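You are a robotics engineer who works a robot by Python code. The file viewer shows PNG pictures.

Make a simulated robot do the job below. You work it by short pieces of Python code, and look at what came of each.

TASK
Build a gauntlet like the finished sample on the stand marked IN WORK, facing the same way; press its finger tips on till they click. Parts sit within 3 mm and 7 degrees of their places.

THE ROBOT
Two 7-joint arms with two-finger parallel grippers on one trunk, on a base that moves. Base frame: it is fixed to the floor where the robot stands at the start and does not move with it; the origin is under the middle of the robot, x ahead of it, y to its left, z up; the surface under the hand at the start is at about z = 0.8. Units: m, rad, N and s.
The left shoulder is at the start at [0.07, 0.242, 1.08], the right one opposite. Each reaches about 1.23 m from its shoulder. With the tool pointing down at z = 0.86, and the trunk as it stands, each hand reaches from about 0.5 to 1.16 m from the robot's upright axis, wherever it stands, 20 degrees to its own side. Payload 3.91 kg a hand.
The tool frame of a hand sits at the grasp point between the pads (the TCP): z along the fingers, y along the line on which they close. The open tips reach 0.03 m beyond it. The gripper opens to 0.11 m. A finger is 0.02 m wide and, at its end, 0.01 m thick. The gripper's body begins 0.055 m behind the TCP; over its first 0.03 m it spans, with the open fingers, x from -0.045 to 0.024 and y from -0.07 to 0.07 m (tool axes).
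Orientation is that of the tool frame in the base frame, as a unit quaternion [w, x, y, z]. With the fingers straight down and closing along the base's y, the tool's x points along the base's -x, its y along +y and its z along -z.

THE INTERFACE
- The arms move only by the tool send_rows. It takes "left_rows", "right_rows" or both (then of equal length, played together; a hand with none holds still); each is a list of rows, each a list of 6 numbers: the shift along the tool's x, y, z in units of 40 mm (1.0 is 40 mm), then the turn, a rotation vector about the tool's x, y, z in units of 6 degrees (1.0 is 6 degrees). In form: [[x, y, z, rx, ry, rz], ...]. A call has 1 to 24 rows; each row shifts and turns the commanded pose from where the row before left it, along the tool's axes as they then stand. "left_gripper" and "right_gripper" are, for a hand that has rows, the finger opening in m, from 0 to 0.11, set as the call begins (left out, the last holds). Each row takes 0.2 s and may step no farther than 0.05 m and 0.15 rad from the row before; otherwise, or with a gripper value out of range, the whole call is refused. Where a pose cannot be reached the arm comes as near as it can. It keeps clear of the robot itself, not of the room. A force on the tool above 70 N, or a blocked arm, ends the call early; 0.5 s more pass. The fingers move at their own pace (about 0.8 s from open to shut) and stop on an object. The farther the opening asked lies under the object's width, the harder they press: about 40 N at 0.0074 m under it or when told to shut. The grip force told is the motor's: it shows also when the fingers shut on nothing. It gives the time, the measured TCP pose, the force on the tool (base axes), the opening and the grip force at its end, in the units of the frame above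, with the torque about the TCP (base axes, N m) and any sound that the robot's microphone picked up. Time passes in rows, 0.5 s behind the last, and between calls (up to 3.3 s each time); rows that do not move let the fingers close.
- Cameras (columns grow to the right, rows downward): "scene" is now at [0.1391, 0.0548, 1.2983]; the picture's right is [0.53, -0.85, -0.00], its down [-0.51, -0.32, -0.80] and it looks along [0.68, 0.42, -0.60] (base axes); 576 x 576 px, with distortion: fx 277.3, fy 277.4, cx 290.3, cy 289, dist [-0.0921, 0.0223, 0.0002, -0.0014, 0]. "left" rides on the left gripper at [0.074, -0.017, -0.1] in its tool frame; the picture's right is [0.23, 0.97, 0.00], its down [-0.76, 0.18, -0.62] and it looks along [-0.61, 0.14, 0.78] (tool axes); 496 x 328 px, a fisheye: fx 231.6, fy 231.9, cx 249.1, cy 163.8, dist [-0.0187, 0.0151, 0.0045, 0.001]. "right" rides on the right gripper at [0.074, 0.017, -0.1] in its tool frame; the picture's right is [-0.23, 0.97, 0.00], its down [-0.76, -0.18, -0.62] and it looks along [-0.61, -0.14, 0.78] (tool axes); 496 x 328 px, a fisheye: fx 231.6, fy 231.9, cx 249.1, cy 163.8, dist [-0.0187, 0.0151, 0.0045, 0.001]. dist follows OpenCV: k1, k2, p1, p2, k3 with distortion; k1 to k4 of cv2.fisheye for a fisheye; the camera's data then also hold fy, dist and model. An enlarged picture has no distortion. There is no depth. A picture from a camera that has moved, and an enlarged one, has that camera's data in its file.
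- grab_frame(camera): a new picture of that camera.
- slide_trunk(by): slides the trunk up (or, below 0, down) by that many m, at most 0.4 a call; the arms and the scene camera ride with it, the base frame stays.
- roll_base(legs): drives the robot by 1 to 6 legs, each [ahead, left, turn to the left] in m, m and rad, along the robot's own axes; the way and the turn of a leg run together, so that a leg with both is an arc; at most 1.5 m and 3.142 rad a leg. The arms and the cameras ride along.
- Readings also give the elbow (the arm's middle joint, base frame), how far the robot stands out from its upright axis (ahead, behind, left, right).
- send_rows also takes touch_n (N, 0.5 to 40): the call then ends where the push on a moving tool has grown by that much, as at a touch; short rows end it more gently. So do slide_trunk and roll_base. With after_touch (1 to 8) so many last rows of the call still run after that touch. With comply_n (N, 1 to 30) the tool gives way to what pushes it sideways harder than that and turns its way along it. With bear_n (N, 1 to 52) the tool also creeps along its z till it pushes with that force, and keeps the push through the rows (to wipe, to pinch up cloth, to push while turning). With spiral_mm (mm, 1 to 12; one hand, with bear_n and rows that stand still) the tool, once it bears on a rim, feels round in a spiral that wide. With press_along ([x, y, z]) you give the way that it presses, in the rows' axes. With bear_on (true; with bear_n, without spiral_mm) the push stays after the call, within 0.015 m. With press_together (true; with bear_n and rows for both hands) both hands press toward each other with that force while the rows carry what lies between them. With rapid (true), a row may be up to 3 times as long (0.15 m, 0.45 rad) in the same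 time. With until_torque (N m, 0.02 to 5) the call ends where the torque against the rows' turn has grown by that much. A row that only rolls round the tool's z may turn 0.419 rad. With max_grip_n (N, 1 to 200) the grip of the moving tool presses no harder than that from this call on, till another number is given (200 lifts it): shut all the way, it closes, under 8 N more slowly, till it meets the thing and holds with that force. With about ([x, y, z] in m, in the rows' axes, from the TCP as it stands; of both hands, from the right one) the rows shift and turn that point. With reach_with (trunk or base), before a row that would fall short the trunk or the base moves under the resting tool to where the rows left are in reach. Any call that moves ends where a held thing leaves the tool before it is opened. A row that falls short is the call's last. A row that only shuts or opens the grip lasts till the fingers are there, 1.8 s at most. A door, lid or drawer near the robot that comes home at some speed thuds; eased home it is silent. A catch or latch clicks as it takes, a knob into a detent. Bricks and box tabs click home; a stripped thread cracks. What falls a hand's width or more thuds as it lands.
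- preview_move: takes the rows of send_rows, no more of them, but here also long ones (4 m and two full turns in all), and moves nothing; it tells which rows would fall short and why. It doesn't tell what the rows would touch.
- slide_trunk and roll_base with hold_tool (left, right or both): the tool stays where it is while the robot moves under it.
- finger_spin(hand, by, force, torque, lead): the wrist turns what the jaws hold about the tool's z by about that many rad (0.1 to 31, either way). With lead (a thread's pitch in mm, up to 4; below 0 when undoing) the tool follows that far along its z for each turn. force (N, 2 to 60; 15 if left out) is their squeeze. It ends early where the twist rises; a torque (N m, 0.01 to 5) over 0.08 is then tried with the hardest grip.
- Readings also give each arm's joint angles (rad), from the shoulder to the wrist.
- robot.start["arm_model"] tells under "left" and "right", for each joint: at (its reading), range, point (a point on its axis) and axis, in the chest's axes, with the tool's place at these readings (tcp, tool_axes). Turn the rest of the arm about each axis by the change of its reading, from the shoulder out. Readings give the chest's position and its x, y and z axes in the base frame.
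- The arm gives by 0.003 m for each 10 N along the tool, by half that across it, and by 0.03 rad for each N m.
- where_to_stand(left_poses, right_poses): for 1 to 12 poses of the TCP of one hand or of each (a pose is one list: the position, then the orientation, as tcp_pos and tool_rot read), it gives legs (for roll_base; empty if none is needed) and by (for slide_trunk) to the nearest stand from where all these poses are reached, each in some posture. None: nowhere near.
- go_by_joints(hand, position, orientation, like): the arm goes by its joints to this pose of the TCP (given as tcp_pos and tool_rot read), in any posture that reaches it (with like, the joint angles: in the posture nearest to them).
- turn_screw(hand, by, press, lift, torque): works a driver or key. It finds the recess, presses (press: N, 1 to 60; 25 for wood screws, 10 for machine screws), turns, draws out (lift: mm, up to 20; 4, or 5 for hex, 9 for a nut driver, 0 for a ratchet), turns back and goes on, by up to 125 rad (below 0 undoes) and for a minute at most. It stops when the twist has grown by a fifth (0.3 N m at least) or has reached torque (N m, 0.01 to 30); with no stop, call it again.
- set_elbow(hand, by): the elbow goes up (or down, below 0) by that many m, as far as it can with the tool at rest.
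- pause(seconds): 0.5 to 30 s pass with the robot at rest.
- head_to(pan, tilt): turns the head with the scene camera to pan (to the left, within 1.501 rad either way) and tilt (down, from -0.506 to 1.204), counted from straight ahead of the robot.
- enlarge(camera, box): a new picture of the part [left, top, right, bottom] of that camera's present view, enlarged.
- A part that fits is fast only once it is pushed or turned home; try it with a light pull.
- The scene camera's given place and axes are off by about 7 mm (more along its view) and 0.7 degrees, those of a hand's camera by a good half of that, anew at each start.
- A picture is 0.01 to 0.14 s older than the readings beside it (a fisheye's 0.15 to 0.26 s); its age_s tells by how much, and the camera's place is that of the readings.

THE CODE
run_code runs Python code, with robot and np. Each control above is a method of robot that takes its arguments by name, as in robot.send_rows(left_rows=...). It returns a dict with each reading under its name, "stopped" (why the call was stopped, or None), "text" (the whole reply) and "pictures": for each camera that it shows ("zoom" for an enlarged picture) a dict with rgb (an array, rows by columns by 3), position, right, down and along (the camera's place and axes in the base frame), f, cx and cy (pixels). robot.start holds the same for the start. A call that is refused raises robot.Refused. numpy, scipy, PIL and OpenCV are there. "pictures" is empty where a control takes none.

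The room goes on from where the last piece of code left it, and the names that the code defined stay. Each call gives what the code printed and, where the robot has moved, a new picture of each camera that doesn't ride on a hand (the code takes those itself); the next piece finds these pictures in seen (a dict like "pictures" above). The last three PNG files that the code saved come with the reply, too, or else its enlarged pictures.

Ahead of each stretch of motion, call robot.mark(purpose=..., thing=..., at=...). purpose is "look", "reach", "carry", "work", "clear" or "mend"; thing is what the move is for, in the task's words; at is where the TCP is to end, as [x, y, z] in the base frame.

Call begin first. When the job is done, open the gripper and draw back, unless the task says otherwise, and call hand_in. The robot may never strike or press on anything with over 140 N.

Request:
begin()

```text
The code runs in /workdir/runs/start0.
clock: 0.0
left_tcp_pos: [0.5242, 0.6631, 1.0854]
left_tool_rot: [-0.001, 0.0, 1.0, -0.001]
left_ft_force: [0.2, -0.4, -0.2]
left_ft_torque: [-0.01, 0.01, 0.01]
left_finger_gap: 0.1099
left_gripper_force: 0.1
left_joint angles: [0.45, 1.929, -0.309, 1.958, 1.927, -1.592, 0.258]
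left_elbow: [0.0242, 0.7542, 1.2569]
right_tcp_pos: [0.7328, 0.0156, 1.0804]
right_tool_rot: [0.0, -0.001, 1.0, -0.001]
right_ft_force: [0.1, -0.8, -1.7]
right_ft_torque: [0.0, 0.02, -0.02]
right_finger_gap: 0.1101
right_gripper_force: 0.1
right_joint angles: [1.56, 0.419, -1.182, 1.744, -1.518, 1.948, -1.81]
right_elbow: [0.5764, -0.4326, 1.0881]
trunk travel left (down, up): [-0.525, 0.415]
robot x, y, heading: [-0.0027, -0.0036, 0.001]
stands out: [0.787, 0.27, 0.845, 0.514]
chest position: [0.009, 0.0042, 1.0801]
chest axes: [[1.0, 0.0, -0.0075], [0.0, 1.0, -0.0039], [0.0075, 0.0039, 1.0]]
head pan, tilt: [0.56, 0.641]
at 0 s; pictures: scene
```

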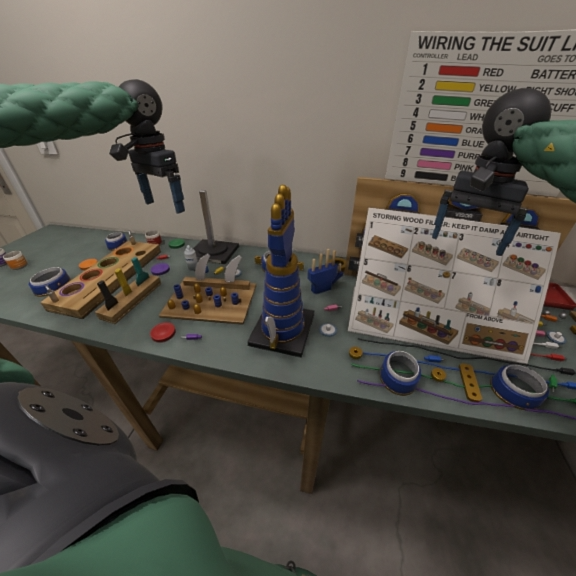

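```python
print(robot.start.keys())
for k,v in robot.start.items():
    if k not in('pictures','text'): print(k, v)
p=robot.start['pictures']['scene']
print({k:v for k,v in p.items() if k!='rgb'})
r=robot.enlarge(camera='scene', box=[140,170,360,390])
print(r['text'])
```

```text
dict_keys(['stopped', 'text', 'clock', 'left_tcp_pos', 'left_tool_rot', 'left_ft_force', 'left_ft_torque', 'left_finger_gap', 'left_gripper_force', 'left_joint angles', 'left_elbow', 'right_tcp_pos', 'right_tool_rot', 'right_ft_force', 'right_ft_torque', 'right_finger_gap', 'right_gripper_force', 'right_joint angles', 'right_elbow', 'trunk travel left (down, up)', 'robot x, y, heading', 'stands out', 'chest position', 'chest axes', 'head pan, tilt', 'pictures', 'arm_model'])
stopped None
clock 0.0
left_tcp_pos [0.5242, 0.6631, 1.0854]
left_tool_rot [-0.001, 0.0, 1.0, -0.001]
left_ft_force [0.2, -0.4, -0.2]
left_ft_torque [-0.01, 0.01, 0.01]
left_finger_gap 0.1099
left_gripper_force 0.1
left_joint angles [0.45, 1.929, -0.309, 1.958, 1.927, -1.592, 0.258]
left_elbow [0.0242, 0.7542, 1.2569]
right_tcp_pos [0.7328, 0.0156, 1.0804]
right_tool_rot [0.0, -0.001, 1.0, -0.001]
right_ft_force [0.1, -0.8, -1.7]
right_ft_torque [0.0, 0.02, -0.02]
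right_finger_gap 0.1101
right_gripper_force 0.1
right_joint angles [1.56, 0.419, -1.182, 1.744, -1.518, 1.948, -1.81]
right_elbow [0.5764, -0.4326, 1.0881]
trunk travel left (down, up) [-0.525, 0.415]
robot x, y, heading [-0.0027, -0.0036, 0.001]
stands out [0.787, 0.27, 0.845, 0.514]
chest position [0.009, 0.0042, 1.0801]
chest axes [[1.0, 0.0, -0.0075], [0.0, 1.0, -0.0039], [0.0075, 0.0039, 1.0]]
head pan, tilt [0.56, 0.641]
arm_model {'left': {'at': [0.4496, 1.92824, -0.30857, 1.95756, 1.92597, -1.59261, 0.25831], 'range': [[-1.15192, 2.96706], [-0.40143, 2.56563], [-2.56563, 2.56563], [0.03491, 2.51327], [-2.86234, 2.86234], [-2.00713, 2.00713], [-3.00197, 3.00197]], 'point': [[0.0618, 0.1517, 0.0018], [0.0618, 0.2383, 0.0021], [0.0368, 0.3901, 0.0536], [0.0147, 0.7482, 0.18], [0.1775, 0.7411, 0.1986], [0.5055, 0.6545, 0.21], [0.5063, 0.6548, 0.155]], 'axis': [[0.0, -1.0, -0.0039], [0.8973, -0.0017, 0.4414], [0.1544, -0.9356, -0.3175], [0.1215, 0.3369, -0.9337], [-0.9663, 0.2551, -0.0337], [-0.2549, -0.9669, -0.0096], [-0.0139, -0.0062, 0.9999]], 'slides': [False, False, False, False, False, False, False], 'tcp': [0.5082, 0.6557, 0.0201], 'tool_axes': [[-0.9999, -0.0005, -0.0139], [-0.0006, 1.0, 0.0062], [0.0139, 0.0062, -0.9999]]}, 'right': {'at': [1.56015, 0.41818, -1.18194, 1.74306, -1.51809, 1.94691, -1.80956], 'range': [[-1.15192, 2.96706], [-0.40143, 2.56563], [-2.56563, 2.56563], [0.03491, 2.51327], [-2.86234, 2.86234], [-2.00713, 2.00713], [-3.00197, 3.00197]], 'point': [[0.0618, -0.16, 0.0006], [0.0618, -0.2467, 0.0003], [0.2101, -0.3126, -0.0005], [0.57, -0.4349, 0.012], [0.6402, -0.3004, 0.0744], [0.713, 0.0055, 0.2021], [0.7138, 0.0059, 0.1471]], 'axis': [[0.0, -1.0, -0.0039], [-0.0031, 0.0039, -1.0], [0.9138, -0.406, -0.0044], [-0.1511, -0.35, 0.9245], [0.2147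, 0.9013, 0.3763], [-0.9715, 0.2365, -0.0123], [0.0142, 0.0065, -0.9999]], 'slides': [False, False, False, False, False, False, False], 'tcp': [0.7157, 0.0067, 0.0122], 'tool_axes': [[-0.9999, 0.0001, -0.0142], [0.0, 1.0, 0.0065], [0.0142, 0.0065, -0.9999]]}}
{'position': array([0.1391, 0.0548, 1.2983]), 'right': array([ 5.307e-01, -8.476e-01, -7.000e-04]), 'down': array([-0.5126, -0.3203, -0.7966]), 'along': array([ 0.675 ,  0.4231, -0.6044]), 'f': 277.3, 'cx': 290.3, 'cy': 289.0, 'fy': 277.4, 'dist': array([-0.0921,  0.0223,  0.0002, -0.0014,  0.    ]), 'model': 'radial', 'age_s': 0.016}
2.52 times; it has an f, cx and cy of its own
at 0 s; pictures: 002_zoom.png
```

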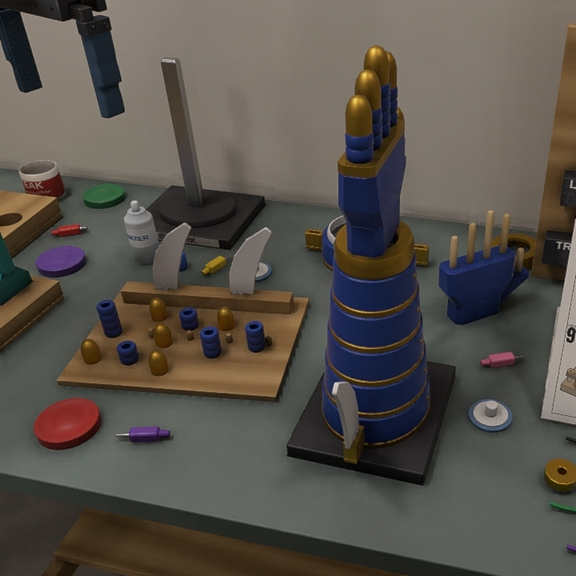

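```python
r=robot.enlarge(camera='scene', box=[230,170,330,270])
r=robot.enlarge(camera='scene', box=[230,265,330,365])
r=robot.enlarge(camera='scene', box=[155,235,255,335])
```

```text
at 0 s; pictures: 003_zoom.png, 004_zoom.png, 005_zoom.png
```

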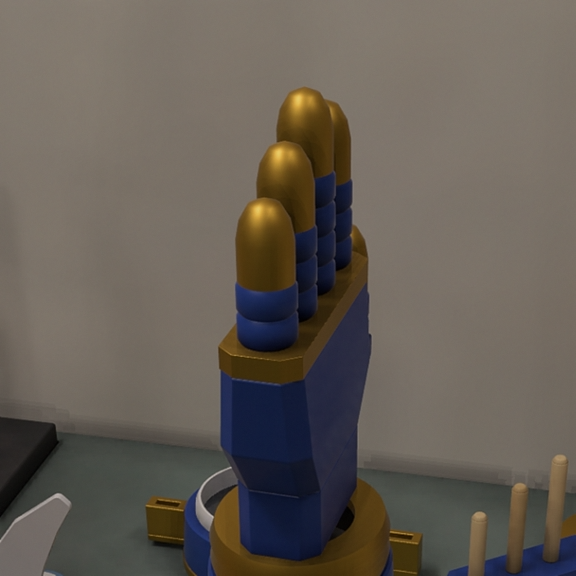

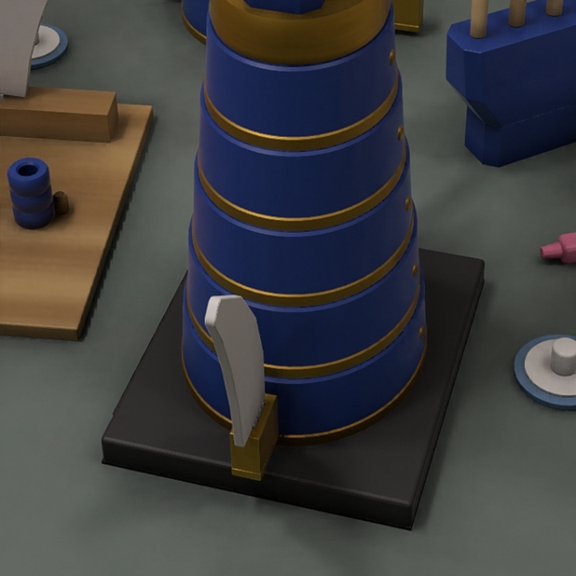

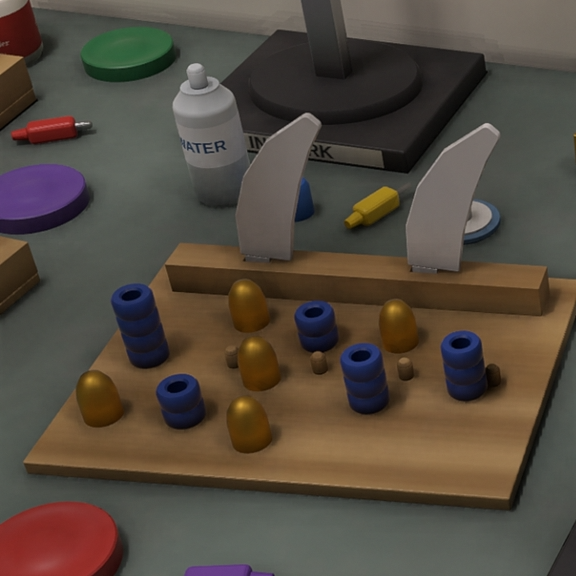

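```python
r=robot.enlarge(camera='scene', box=[0,180,180,360])
r=robot.enlarge(camera='scene', box=[340,200,576,436])
r=robot.enlarge(camera='scene', box=[290,230,370,310])
```

```text
at 0 s; pictures: 006_zoom.png, 007_zoom.png, 008_zoom.png
```

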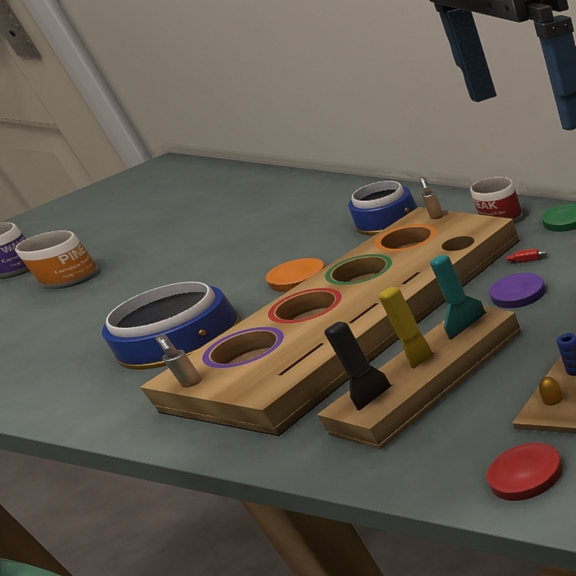

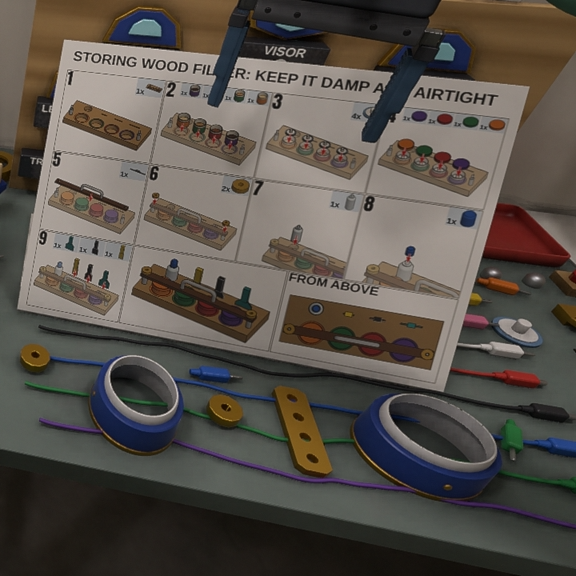

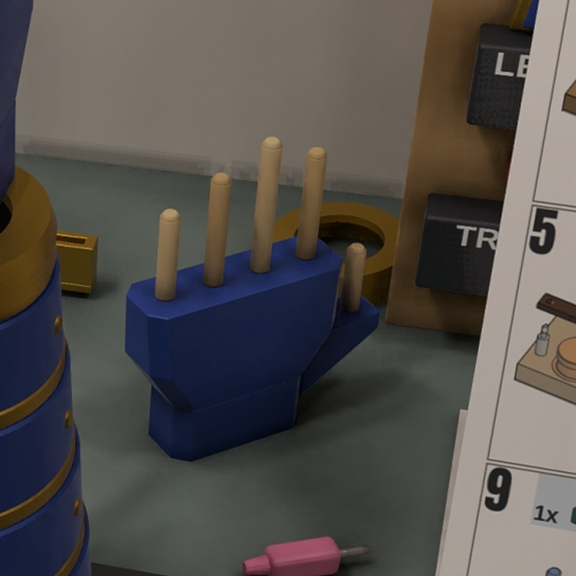

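```python
import cv2, os, json
from PIL import Image, ImageDraw
from scipy.spatial.transform import Rotation as Rot
np.set_printoptions(precision=4, suppress=True, linewidth=150)
def camR(p): 
    R=np.stack([p['right'],p['down'],p['along']],1).astype(float)
    u,s,vt=np.linalg.svd(R); return u@vt
def Kmat(p): return np.array([[p['f'],0,p['cx']],[0,p.get('fy',p['f']),p['cy']],[0,0,1.]])
def rays(p,uv):
    uv=np.asarray(uv,float).reshape(-1,1,2)
    m=p.get('model')
    if m=='fisheye': n=cv2.fisheye.undistortPoints(uv,Kmat(p),np.array(p['dist'],float))
    elif m=='radial': n=cv2.undistortPointsIter(uv,Kmat(p),np.array(p['dist'],float),None,None,(3,50,1e-9))
    else: n=cv2.undistortPoints(uv,Kmat(p),None)
    n=n.reshape(-1,2); d=np.c_[n,np.ones(len(n))]@camR(p).T
    return d/np.linalg.norm(d,axis=1,keepdims=True)
def onz(p,uv,z):
    d=rays(p,uv); o=np.array(p['position'])
    return np.squeeze(o+d*((z-o[2])/d[:,2])[:,None])
def proj(p,P):
    P=np.asarray(P,float).reshape(-1,3); c=(P-np.array(p['position']))@camR(p)
    m=p.get('model')
    if m=='fisheye':
        r=np.hypot(c[:,0],c[:,1]); th=np.arctan2(r,c[:,2]); k=p['dist']
        td=th*(1+k[0]*th**2+k[1]*th**4+k[2]*th**6+k[3]*th**8); s=td/np.maximum(r,1e-12)
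        return np.squeeze(np.c_[p['f']*c[:,0]*s+p['cx'],p.get('fy',p['f'])*c[:,1]*s+p['cy']])
    uv,_=cv2.projectPoints(c.reshape(-1,1,3),np.zeros(3),np.zeros(3),Kmat(p),np.array(p['dist'],float) if m=='radial' else None)
    return np.squeeze(uv)
def tri(obs):
    A=np.zeros((3,3));b=np.zeros(3);L=[]
    for p,uv in obs:
        d=rays(p,uv)[0];o=np.array(p['position']);M=np.eye(3)-np.outer(d,d);A+=M;b+=M@o;L.append((M,o))
    x=np.linalg.solve(A,b); return x,np.array([np.linalg.norm(M@(x-o)) for M,o in L])
S0=robot.start['pictures']['scene']
for n,uv in dict(sampleFL=(248,346),sampleFR=(301,357),sampleBR=(314,313),trayFL=(159,316),trayFR=(244,323),trayBR=(256,283),standFR=(226,264),standBR=(239,246),palm=(328,287),
   ringL1=(50,288),ringL2=(117,244),ringR1=(400,382),ringR2=(520,395),plate=(470,382),cuff=(338,270),ring0=(280,268),edgeL=(0,318),edgeR=(575,441),edgeM=(280,381),backL=(48,227),backM=(250,246)).items():
    print(n,onz(S0,uv,0.8))
print(os.getcwd(), os.listdir('.'))
L0=robot.grab_frame(camera='left')['pictures']['left']; R0=robot.grab_frame(camera='right')['pictures']['right']
print({k:v for k,v in L0.items() if k!='rgb'})
def save(img,name,s=1):
    im=Image.fromarray(np.ascontiguousarray(img))
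    if s!=1: im=im.resize((int(im.width*s),int(im.height*s)),Image.BICUBIC)
    im.save(name)
save(L0['rgb'],'L0.png',2); save(R0['rgb'],'R0.png',2)
```

```text
sampleFL [0.4552 0.3703 0.8   ]
sampleFR [0.4933 0.2484 0.8   ]
sampleBR [0.6392 0.2936 0.8   ]
trayFL [0.4075 0.6386 0.8   ]
trayFR [0.5102 0.4278 0.8   ]
trayBR [0.6657 0.5089 0.8   ]
standFR [0.6989 0.6631 0.8   ]
standBR [0.8201 0.7091 0.8   ]
palm [0.7641 0.3127 0.8   ]
ringL1 [0.2957 1.0539 0.8   ]
ringL2 [0.5822 1.1418 0.8   ]
ringR1 [0.5442 0.037  0.8   ]
ringR2 [ 0.6404 -0.1937  0.8   ]
plate [ 0.621  -0.0958  0.8   ]
cuff [0.8659 0.3256 0.8   ]
ring0 [0.7748 0.4934 0.8   ]
edgeL [0.1498 1.0232 0.8   ]
edgeR [ 0.5829 -0.2815  0.8   ]
edgeM [0.4156 0.2535 0.8   ]
backL [0.5042 1.6086 0.8   ]
backM [0.8418 0.6736 0.8   ]
/workdir/runs/start0 ['now.json', '.link', '.new', '.mark', '.shown', 'printed.txt', 'pics']
{'position': array([0.4498, 0.6478, 1.1859]), 'right': array([-0.2277,  0.9737, -0.0034]), 'down': array([0.7614, 0.1802, 0.6227]), 'along': array([ 0.607 ,  0.1392, -0.7824]), 'f': 231.6, 'cx': 249.1, 'cy': 163.8, 'fy': 231.9, 'dist': array([-0.0187,  0.0151,  0.0045,  0.001 ]), 'model': 'fisheye', 'age_s': 0.169}
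at 0 s; pictures: L0.png, R0.png
```

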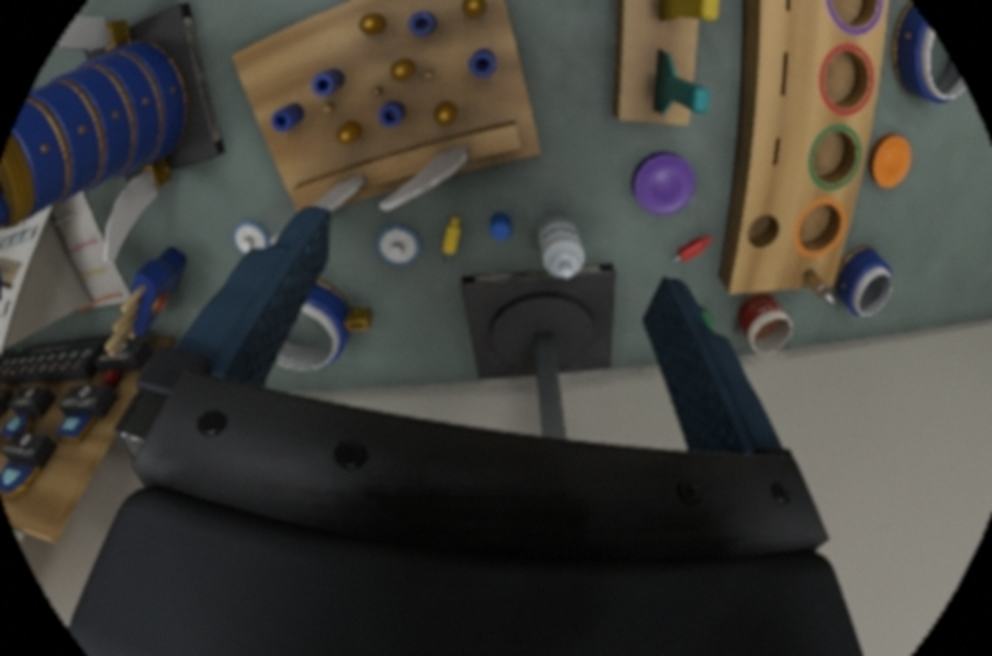

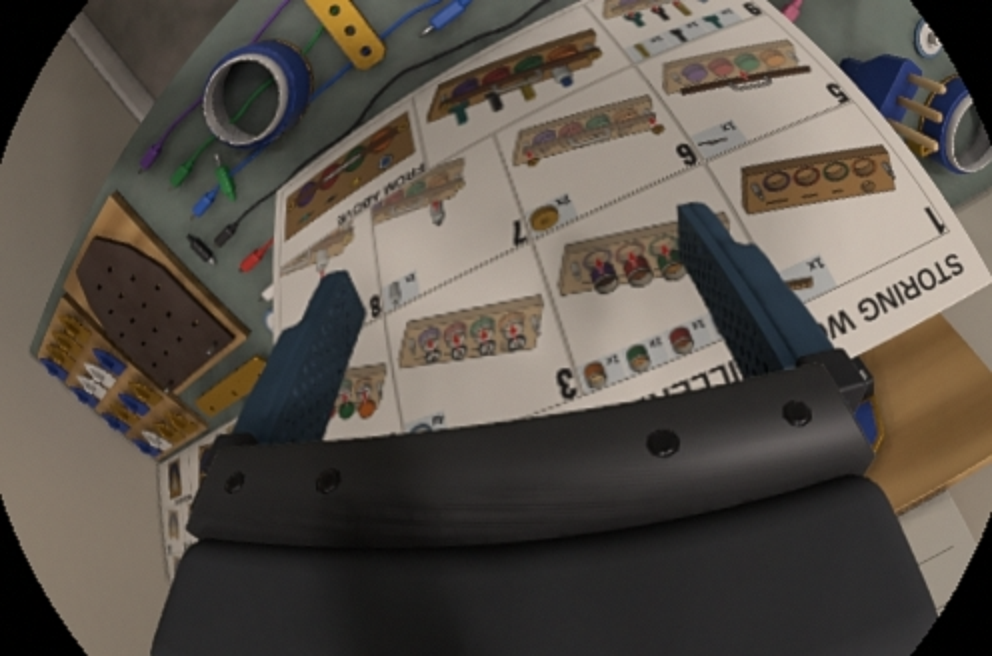

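```python
ZL1=robot.enlarge(camera='left', box=[0,0,140,140])['pictures']['zoom']
ZL2=robot.enlarge(camera='left', box=[130,0,280,130])['pictures']['zoom']
ZL3=robot.enlarge(camera='left', box=[210,100,330,220])['pictures']['zoom']
print({k:v for k,v in ZL1.items() if k!='rgb'},ZL1['rgb'].shape)
```

```text
{'position': array([0.4498, 0.6478, 1.1859]), 'right': array([-0.2277,  0.9737, -0.0034]), 'down': array([0.7614, 0.1802, 0.6227]), 'along': array([ 0.607 ,  0.1392, -0.7824]), 'f': 244.0, 'cx': 523.1, 'cy': 523.1, 'age_s': 0.169} (496, 496, 3)
at 0 s; pictures: 011_zoom.png, 012_zoom.png, 013_zoom.png
```

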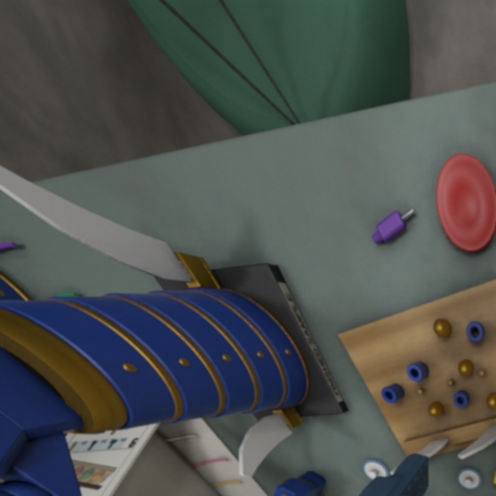

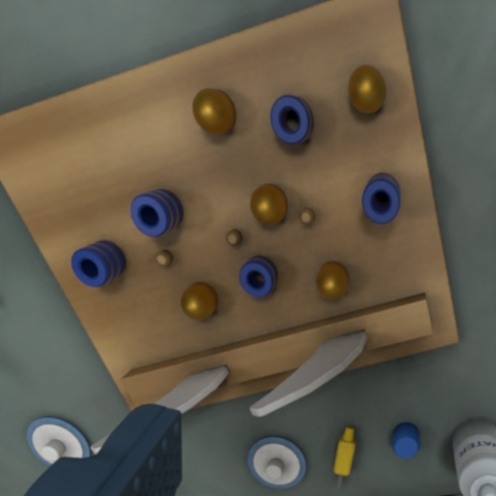

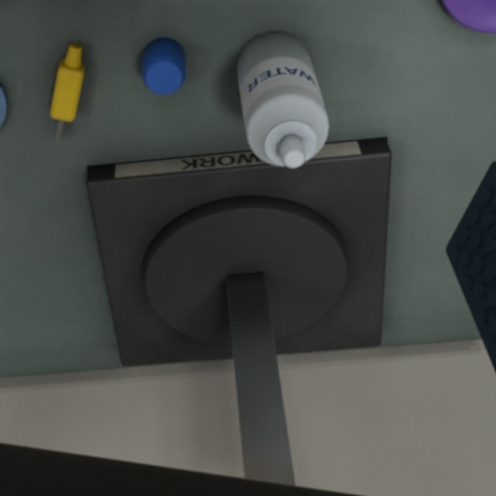

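```python
def ortho(p,c,half,z,n=700,yaw=0.):
    # top view: up = +x' , left = +y' (frame turned by yaw)
    t=np.linspace(half,-half,n); X,Y=np.meshgrid(t,t,indexing='ij')
    cs,sn=np.cos(yaw),np.sin(yaw)
    P=np.c_[c[0]+cs*X.ravel()-sn*Y.ravel(),c[1]+sn*X.ravel()+cs*Y.ravel(),np.full(n*n,z)]
    uv=proj(p,P).reshape(n,n,2).astype(np.float32)
    return cv2.remap(np.ascontiguousarray(p['rgb']),uv[...,0],uv[...,1],cv2.INTER_CUBIC)
def gam(img,g=0.6): return (255*(img/255.)**g).astype(np.uint8)
def zoom(cam,box): return robot.enlarge(camera=cam,box=[int(round(b)) for b in box])['pictures']['zoom']
ZS1=zoom('scene',[165,180,255,270])
a=ortho(ZL3,(0.735,0.755),0.11,0.825,yaw=np.radians(20)); b=ortho(ZS1,(0.735,0.755),0.11,0.825,yaw=np.radians(20))
save(gam(np.hstack([a,b])),'o.png'); save(gam(ZS1['rgb']),'s1.png',1.6)
ZL4=zoom('left',[40,100,200,200]); save(gam(ZL4['rgb'],.8),'s2.png',2)
```

```text
at 0 s; pictures: o.png, s1.png, s2.png
```

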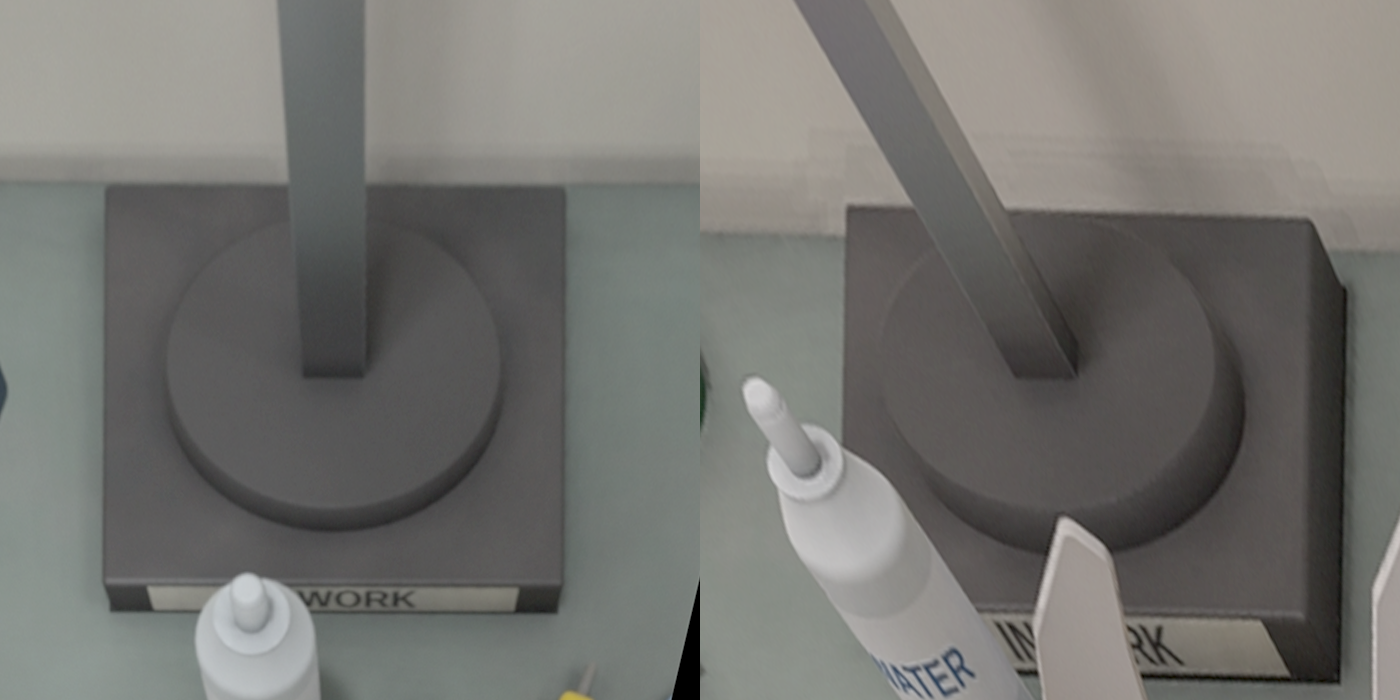

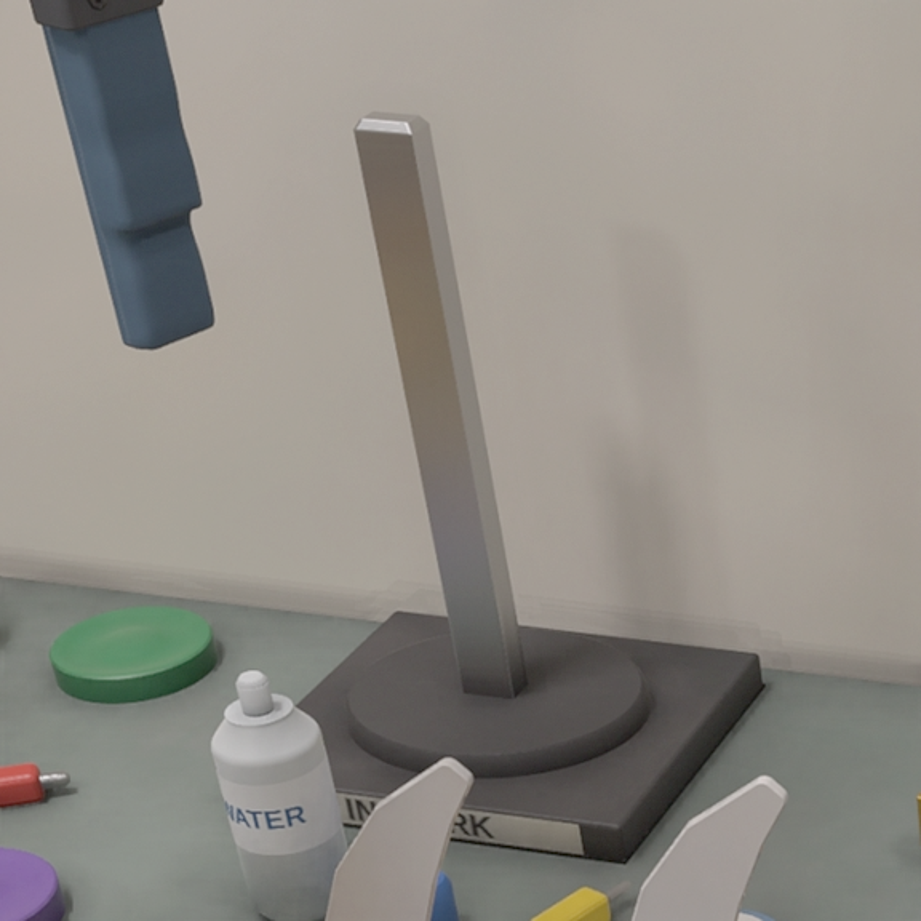

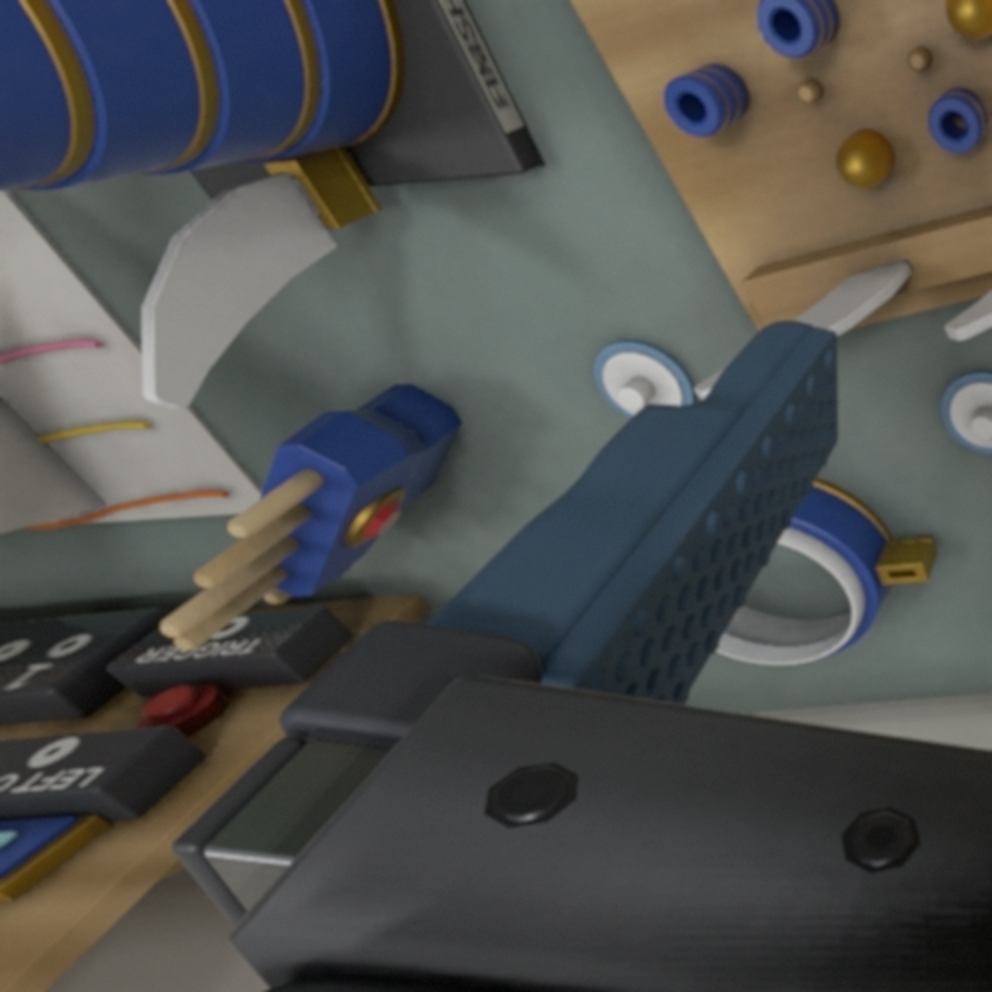

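```python
import time, pickle
def tiles(cam,region,size,step=None):
    step=step or size-8
    W,H=(576,576) if cam=='scene' else (496,328)
    out=[]
    xs=list(np.arange(region[0],max(region[2]-size,region[0])+step-1,step)); ys=list(np.arange(region[1],max(region[3]-size,region[1])+step-1,step))
    for y in ys:
        for x in xs:
            x_=min(x,W-size); y_=min(y,H-size)
            out.append(zoom(cam,[x_,y_,x_+size,y_+size]))
    return out
t=time.time()
T0=tiles('scene',[0,170,576,440],96)
print(len(T0),time.time()-t,[round(z['f']) for z in T0])
def vcam(pos,target,half,n=800,up=(0,0,1)):
    pos=np.array(pos,float);a=np.array(target,float)-pos;D=np.linalg.norm(a);a/=D
    r=np.cross(a,up);r/=np.linalg.norm(r);d=np.cross(a,r)
    return dict(position=pos,right=r,down=d,along=a,f=n/2*D/half,cx=(n-1)/2,cy=(n-1)/2)
def render(T,v,n=800):
    out=np.zeros((n,n,3),np.uint8);best=np.zeros((n,n))
    for z in T:
        H=Kmat(z)@camR(z).T@camR(v)@np.linalg.inv(Kmat(v))
        h,w=z['rgb'].shape[:2]
        yy,xx=np.mgrid[:h,:w]; m=np.minimum(np.minimum(xx,w-1-xx),np.minimum(yy,h-1-yy)).astype(np.float32)
        m=np.where(m>2,z['f']+m*0.01,0).astype(np.float32)
        mm=cv2.warpPerspective(m,H,(n,n),flags=cv2.INTER_NEAREST|cv2.WARP_INVERSE_MAP)
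        if mm.max()==0: continue
        im=cv2.warpPerspective(np.ascontiguousarray(z['rgb']),H,(n,n),flags=cv2.INTER_CUBIC|cv2.WARP_INVERSE_MAP)
        k=mm>best; out[k]=im[k]; best[k]=mm[k]
    v=dict(v);v['rgb']=out;return v
def view(T,target,half,n=800,up=(0,0,1)): return render(T,vcam(T[0]['position'],target,half,n,up),n)
V1=view(T0,(0.55,0.33,0.98),0.21,1100); save(gam(V1['rgb'],.75),'a.png')
V2=view(T0,(0.6,-0.08,0.81),0.2,1100); save(gam(V2['rgb'],.75),'b.png')
V3=view(T0,(0.44,1.08,0.81),0.22,1100); save(gam(V3['rgb'],.75),'c.png')
```

```text
21 15.780012845993042 [1397, 1496, 1601, 1617, 1544, 1412, 1370, 1416, 1527, 1629, 1647, 1571, 1442, 1391, 1392, 1479, 1564, 1581, 1522, 1398, 1365]
at 0 s; pictures: a.png, b.png, c.png
```

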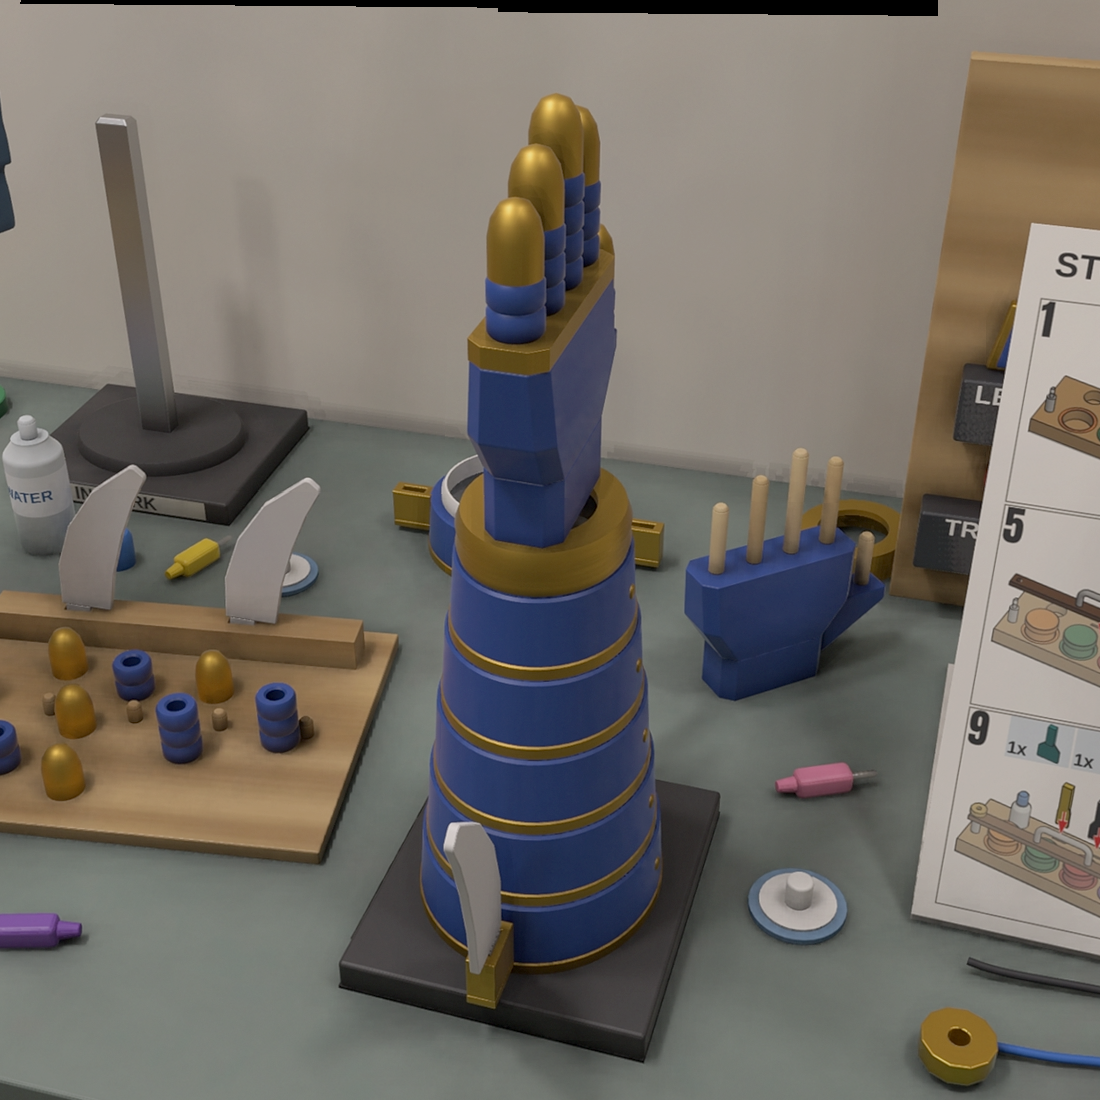

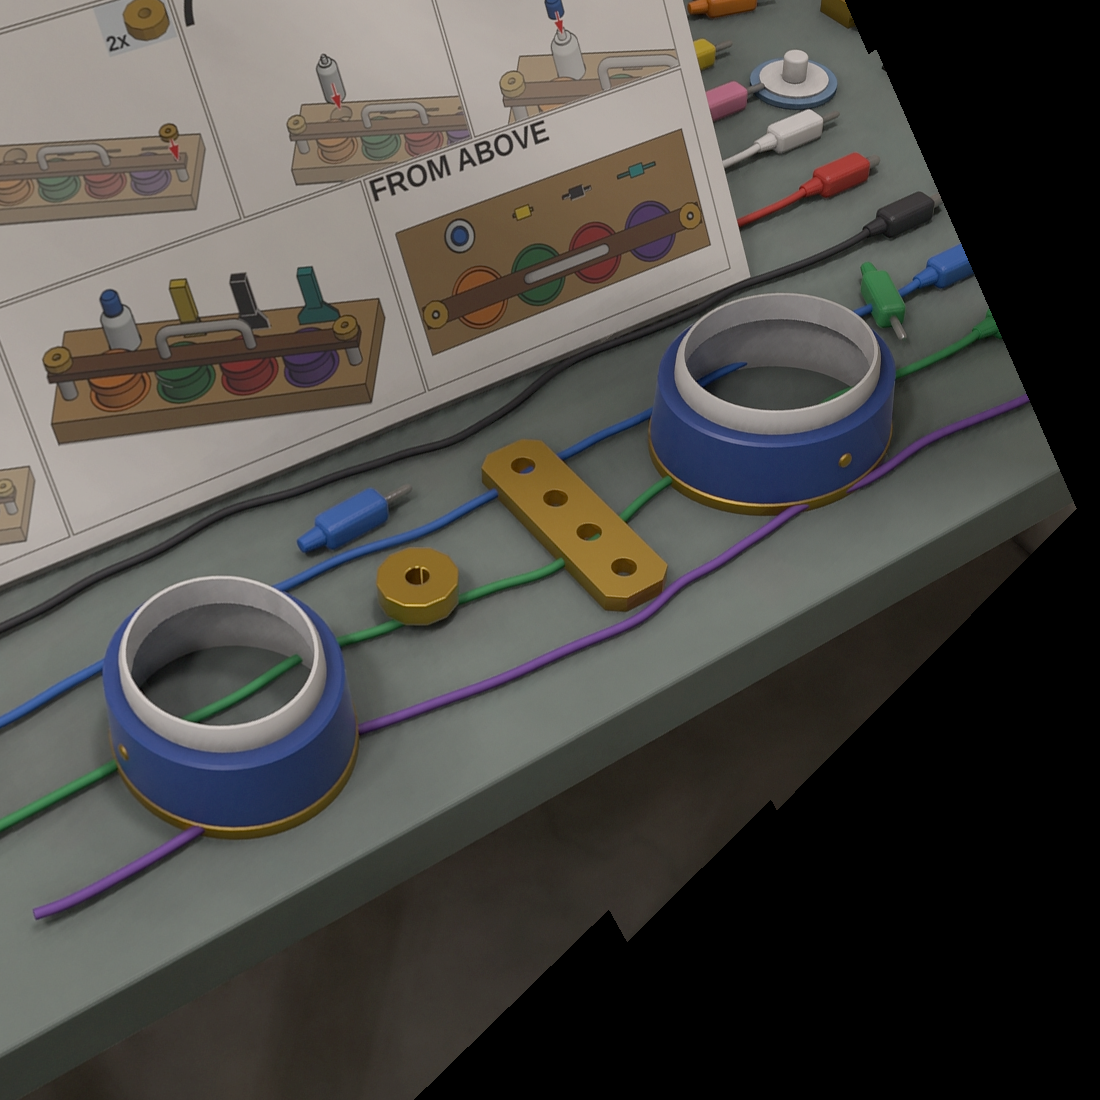

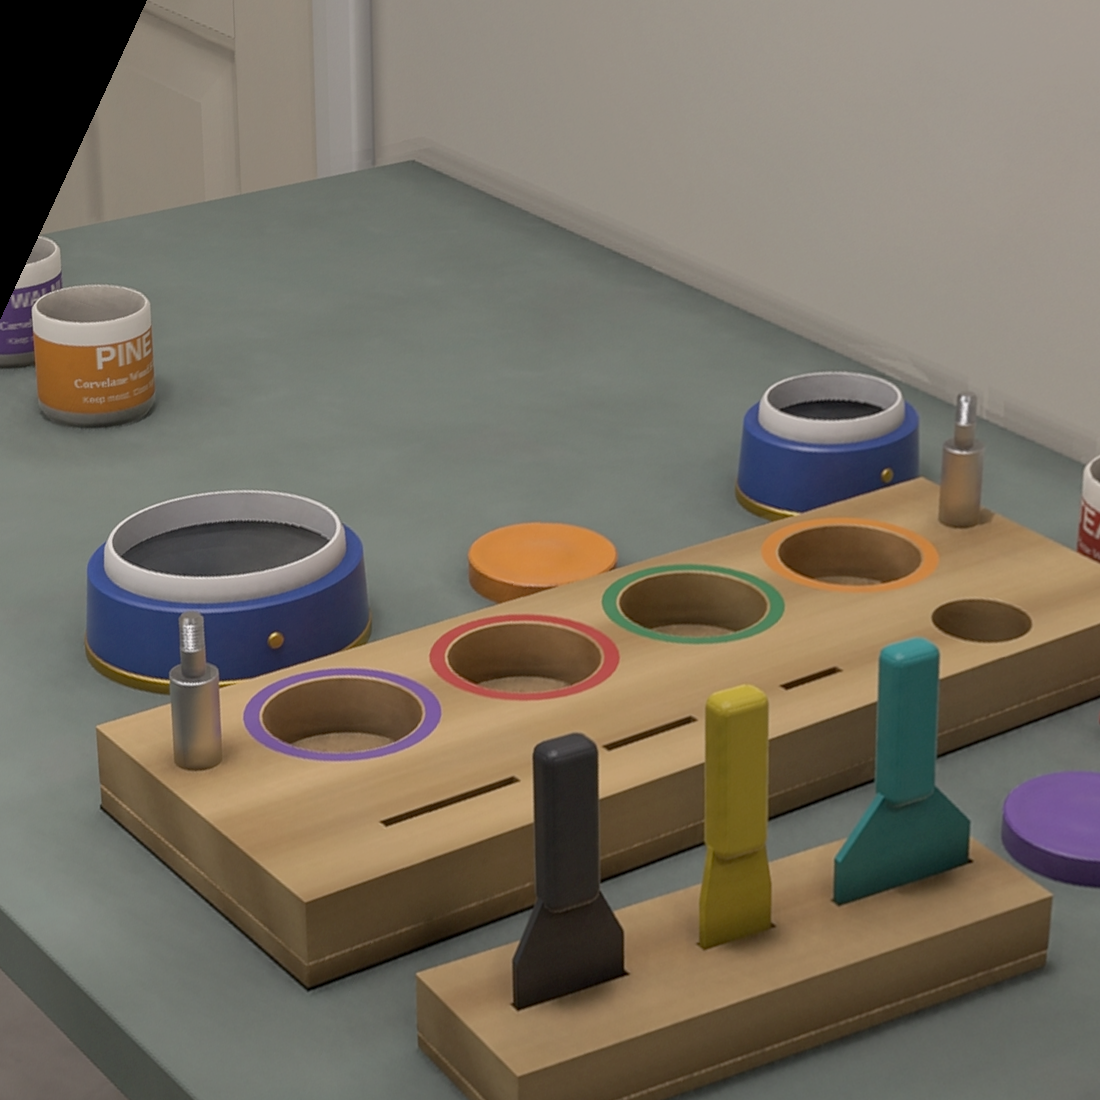

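```python
def snap(cam,size=84,region=None):
    region=region or ([0,0,496,250] if cam!='scene' else [0,170,576,440])
    return tiles(cam,region,size,size-14)
t=time.time()
TL0=snap('left'); TR0=snap('right',region=[0,0,496,170])
print(time.time()-t,len(TL0),[round(z['f']) for z in TL0])
V4=view(TL0,(0.62,0.40,0.9),0.25,1100); save(gam(V4['rgb'],.75),'a.png')
V5=view(TL0,(0.55,0.98,0.81),0.26,1100); save(gam(V5['rgb'],.75),'b.png')
V6=view(TR0,(0.63,-0.12,0.81),0.13,900,up=(1,0,0)); save(gam(V6['rgb'],.75),'c.png')
```

```text
32.55295538902283 28 [292, 614, 840, 963, 826, 586, 291, 237, 794, 1134, 1262, 1112, 762, 237, 486, 860, 1192, 1318, 1170, 828, 497, 262, 706, 1008, 1127, 994, 676, 261]
at 0 s; pictures: a.png, b.png, c.png
```

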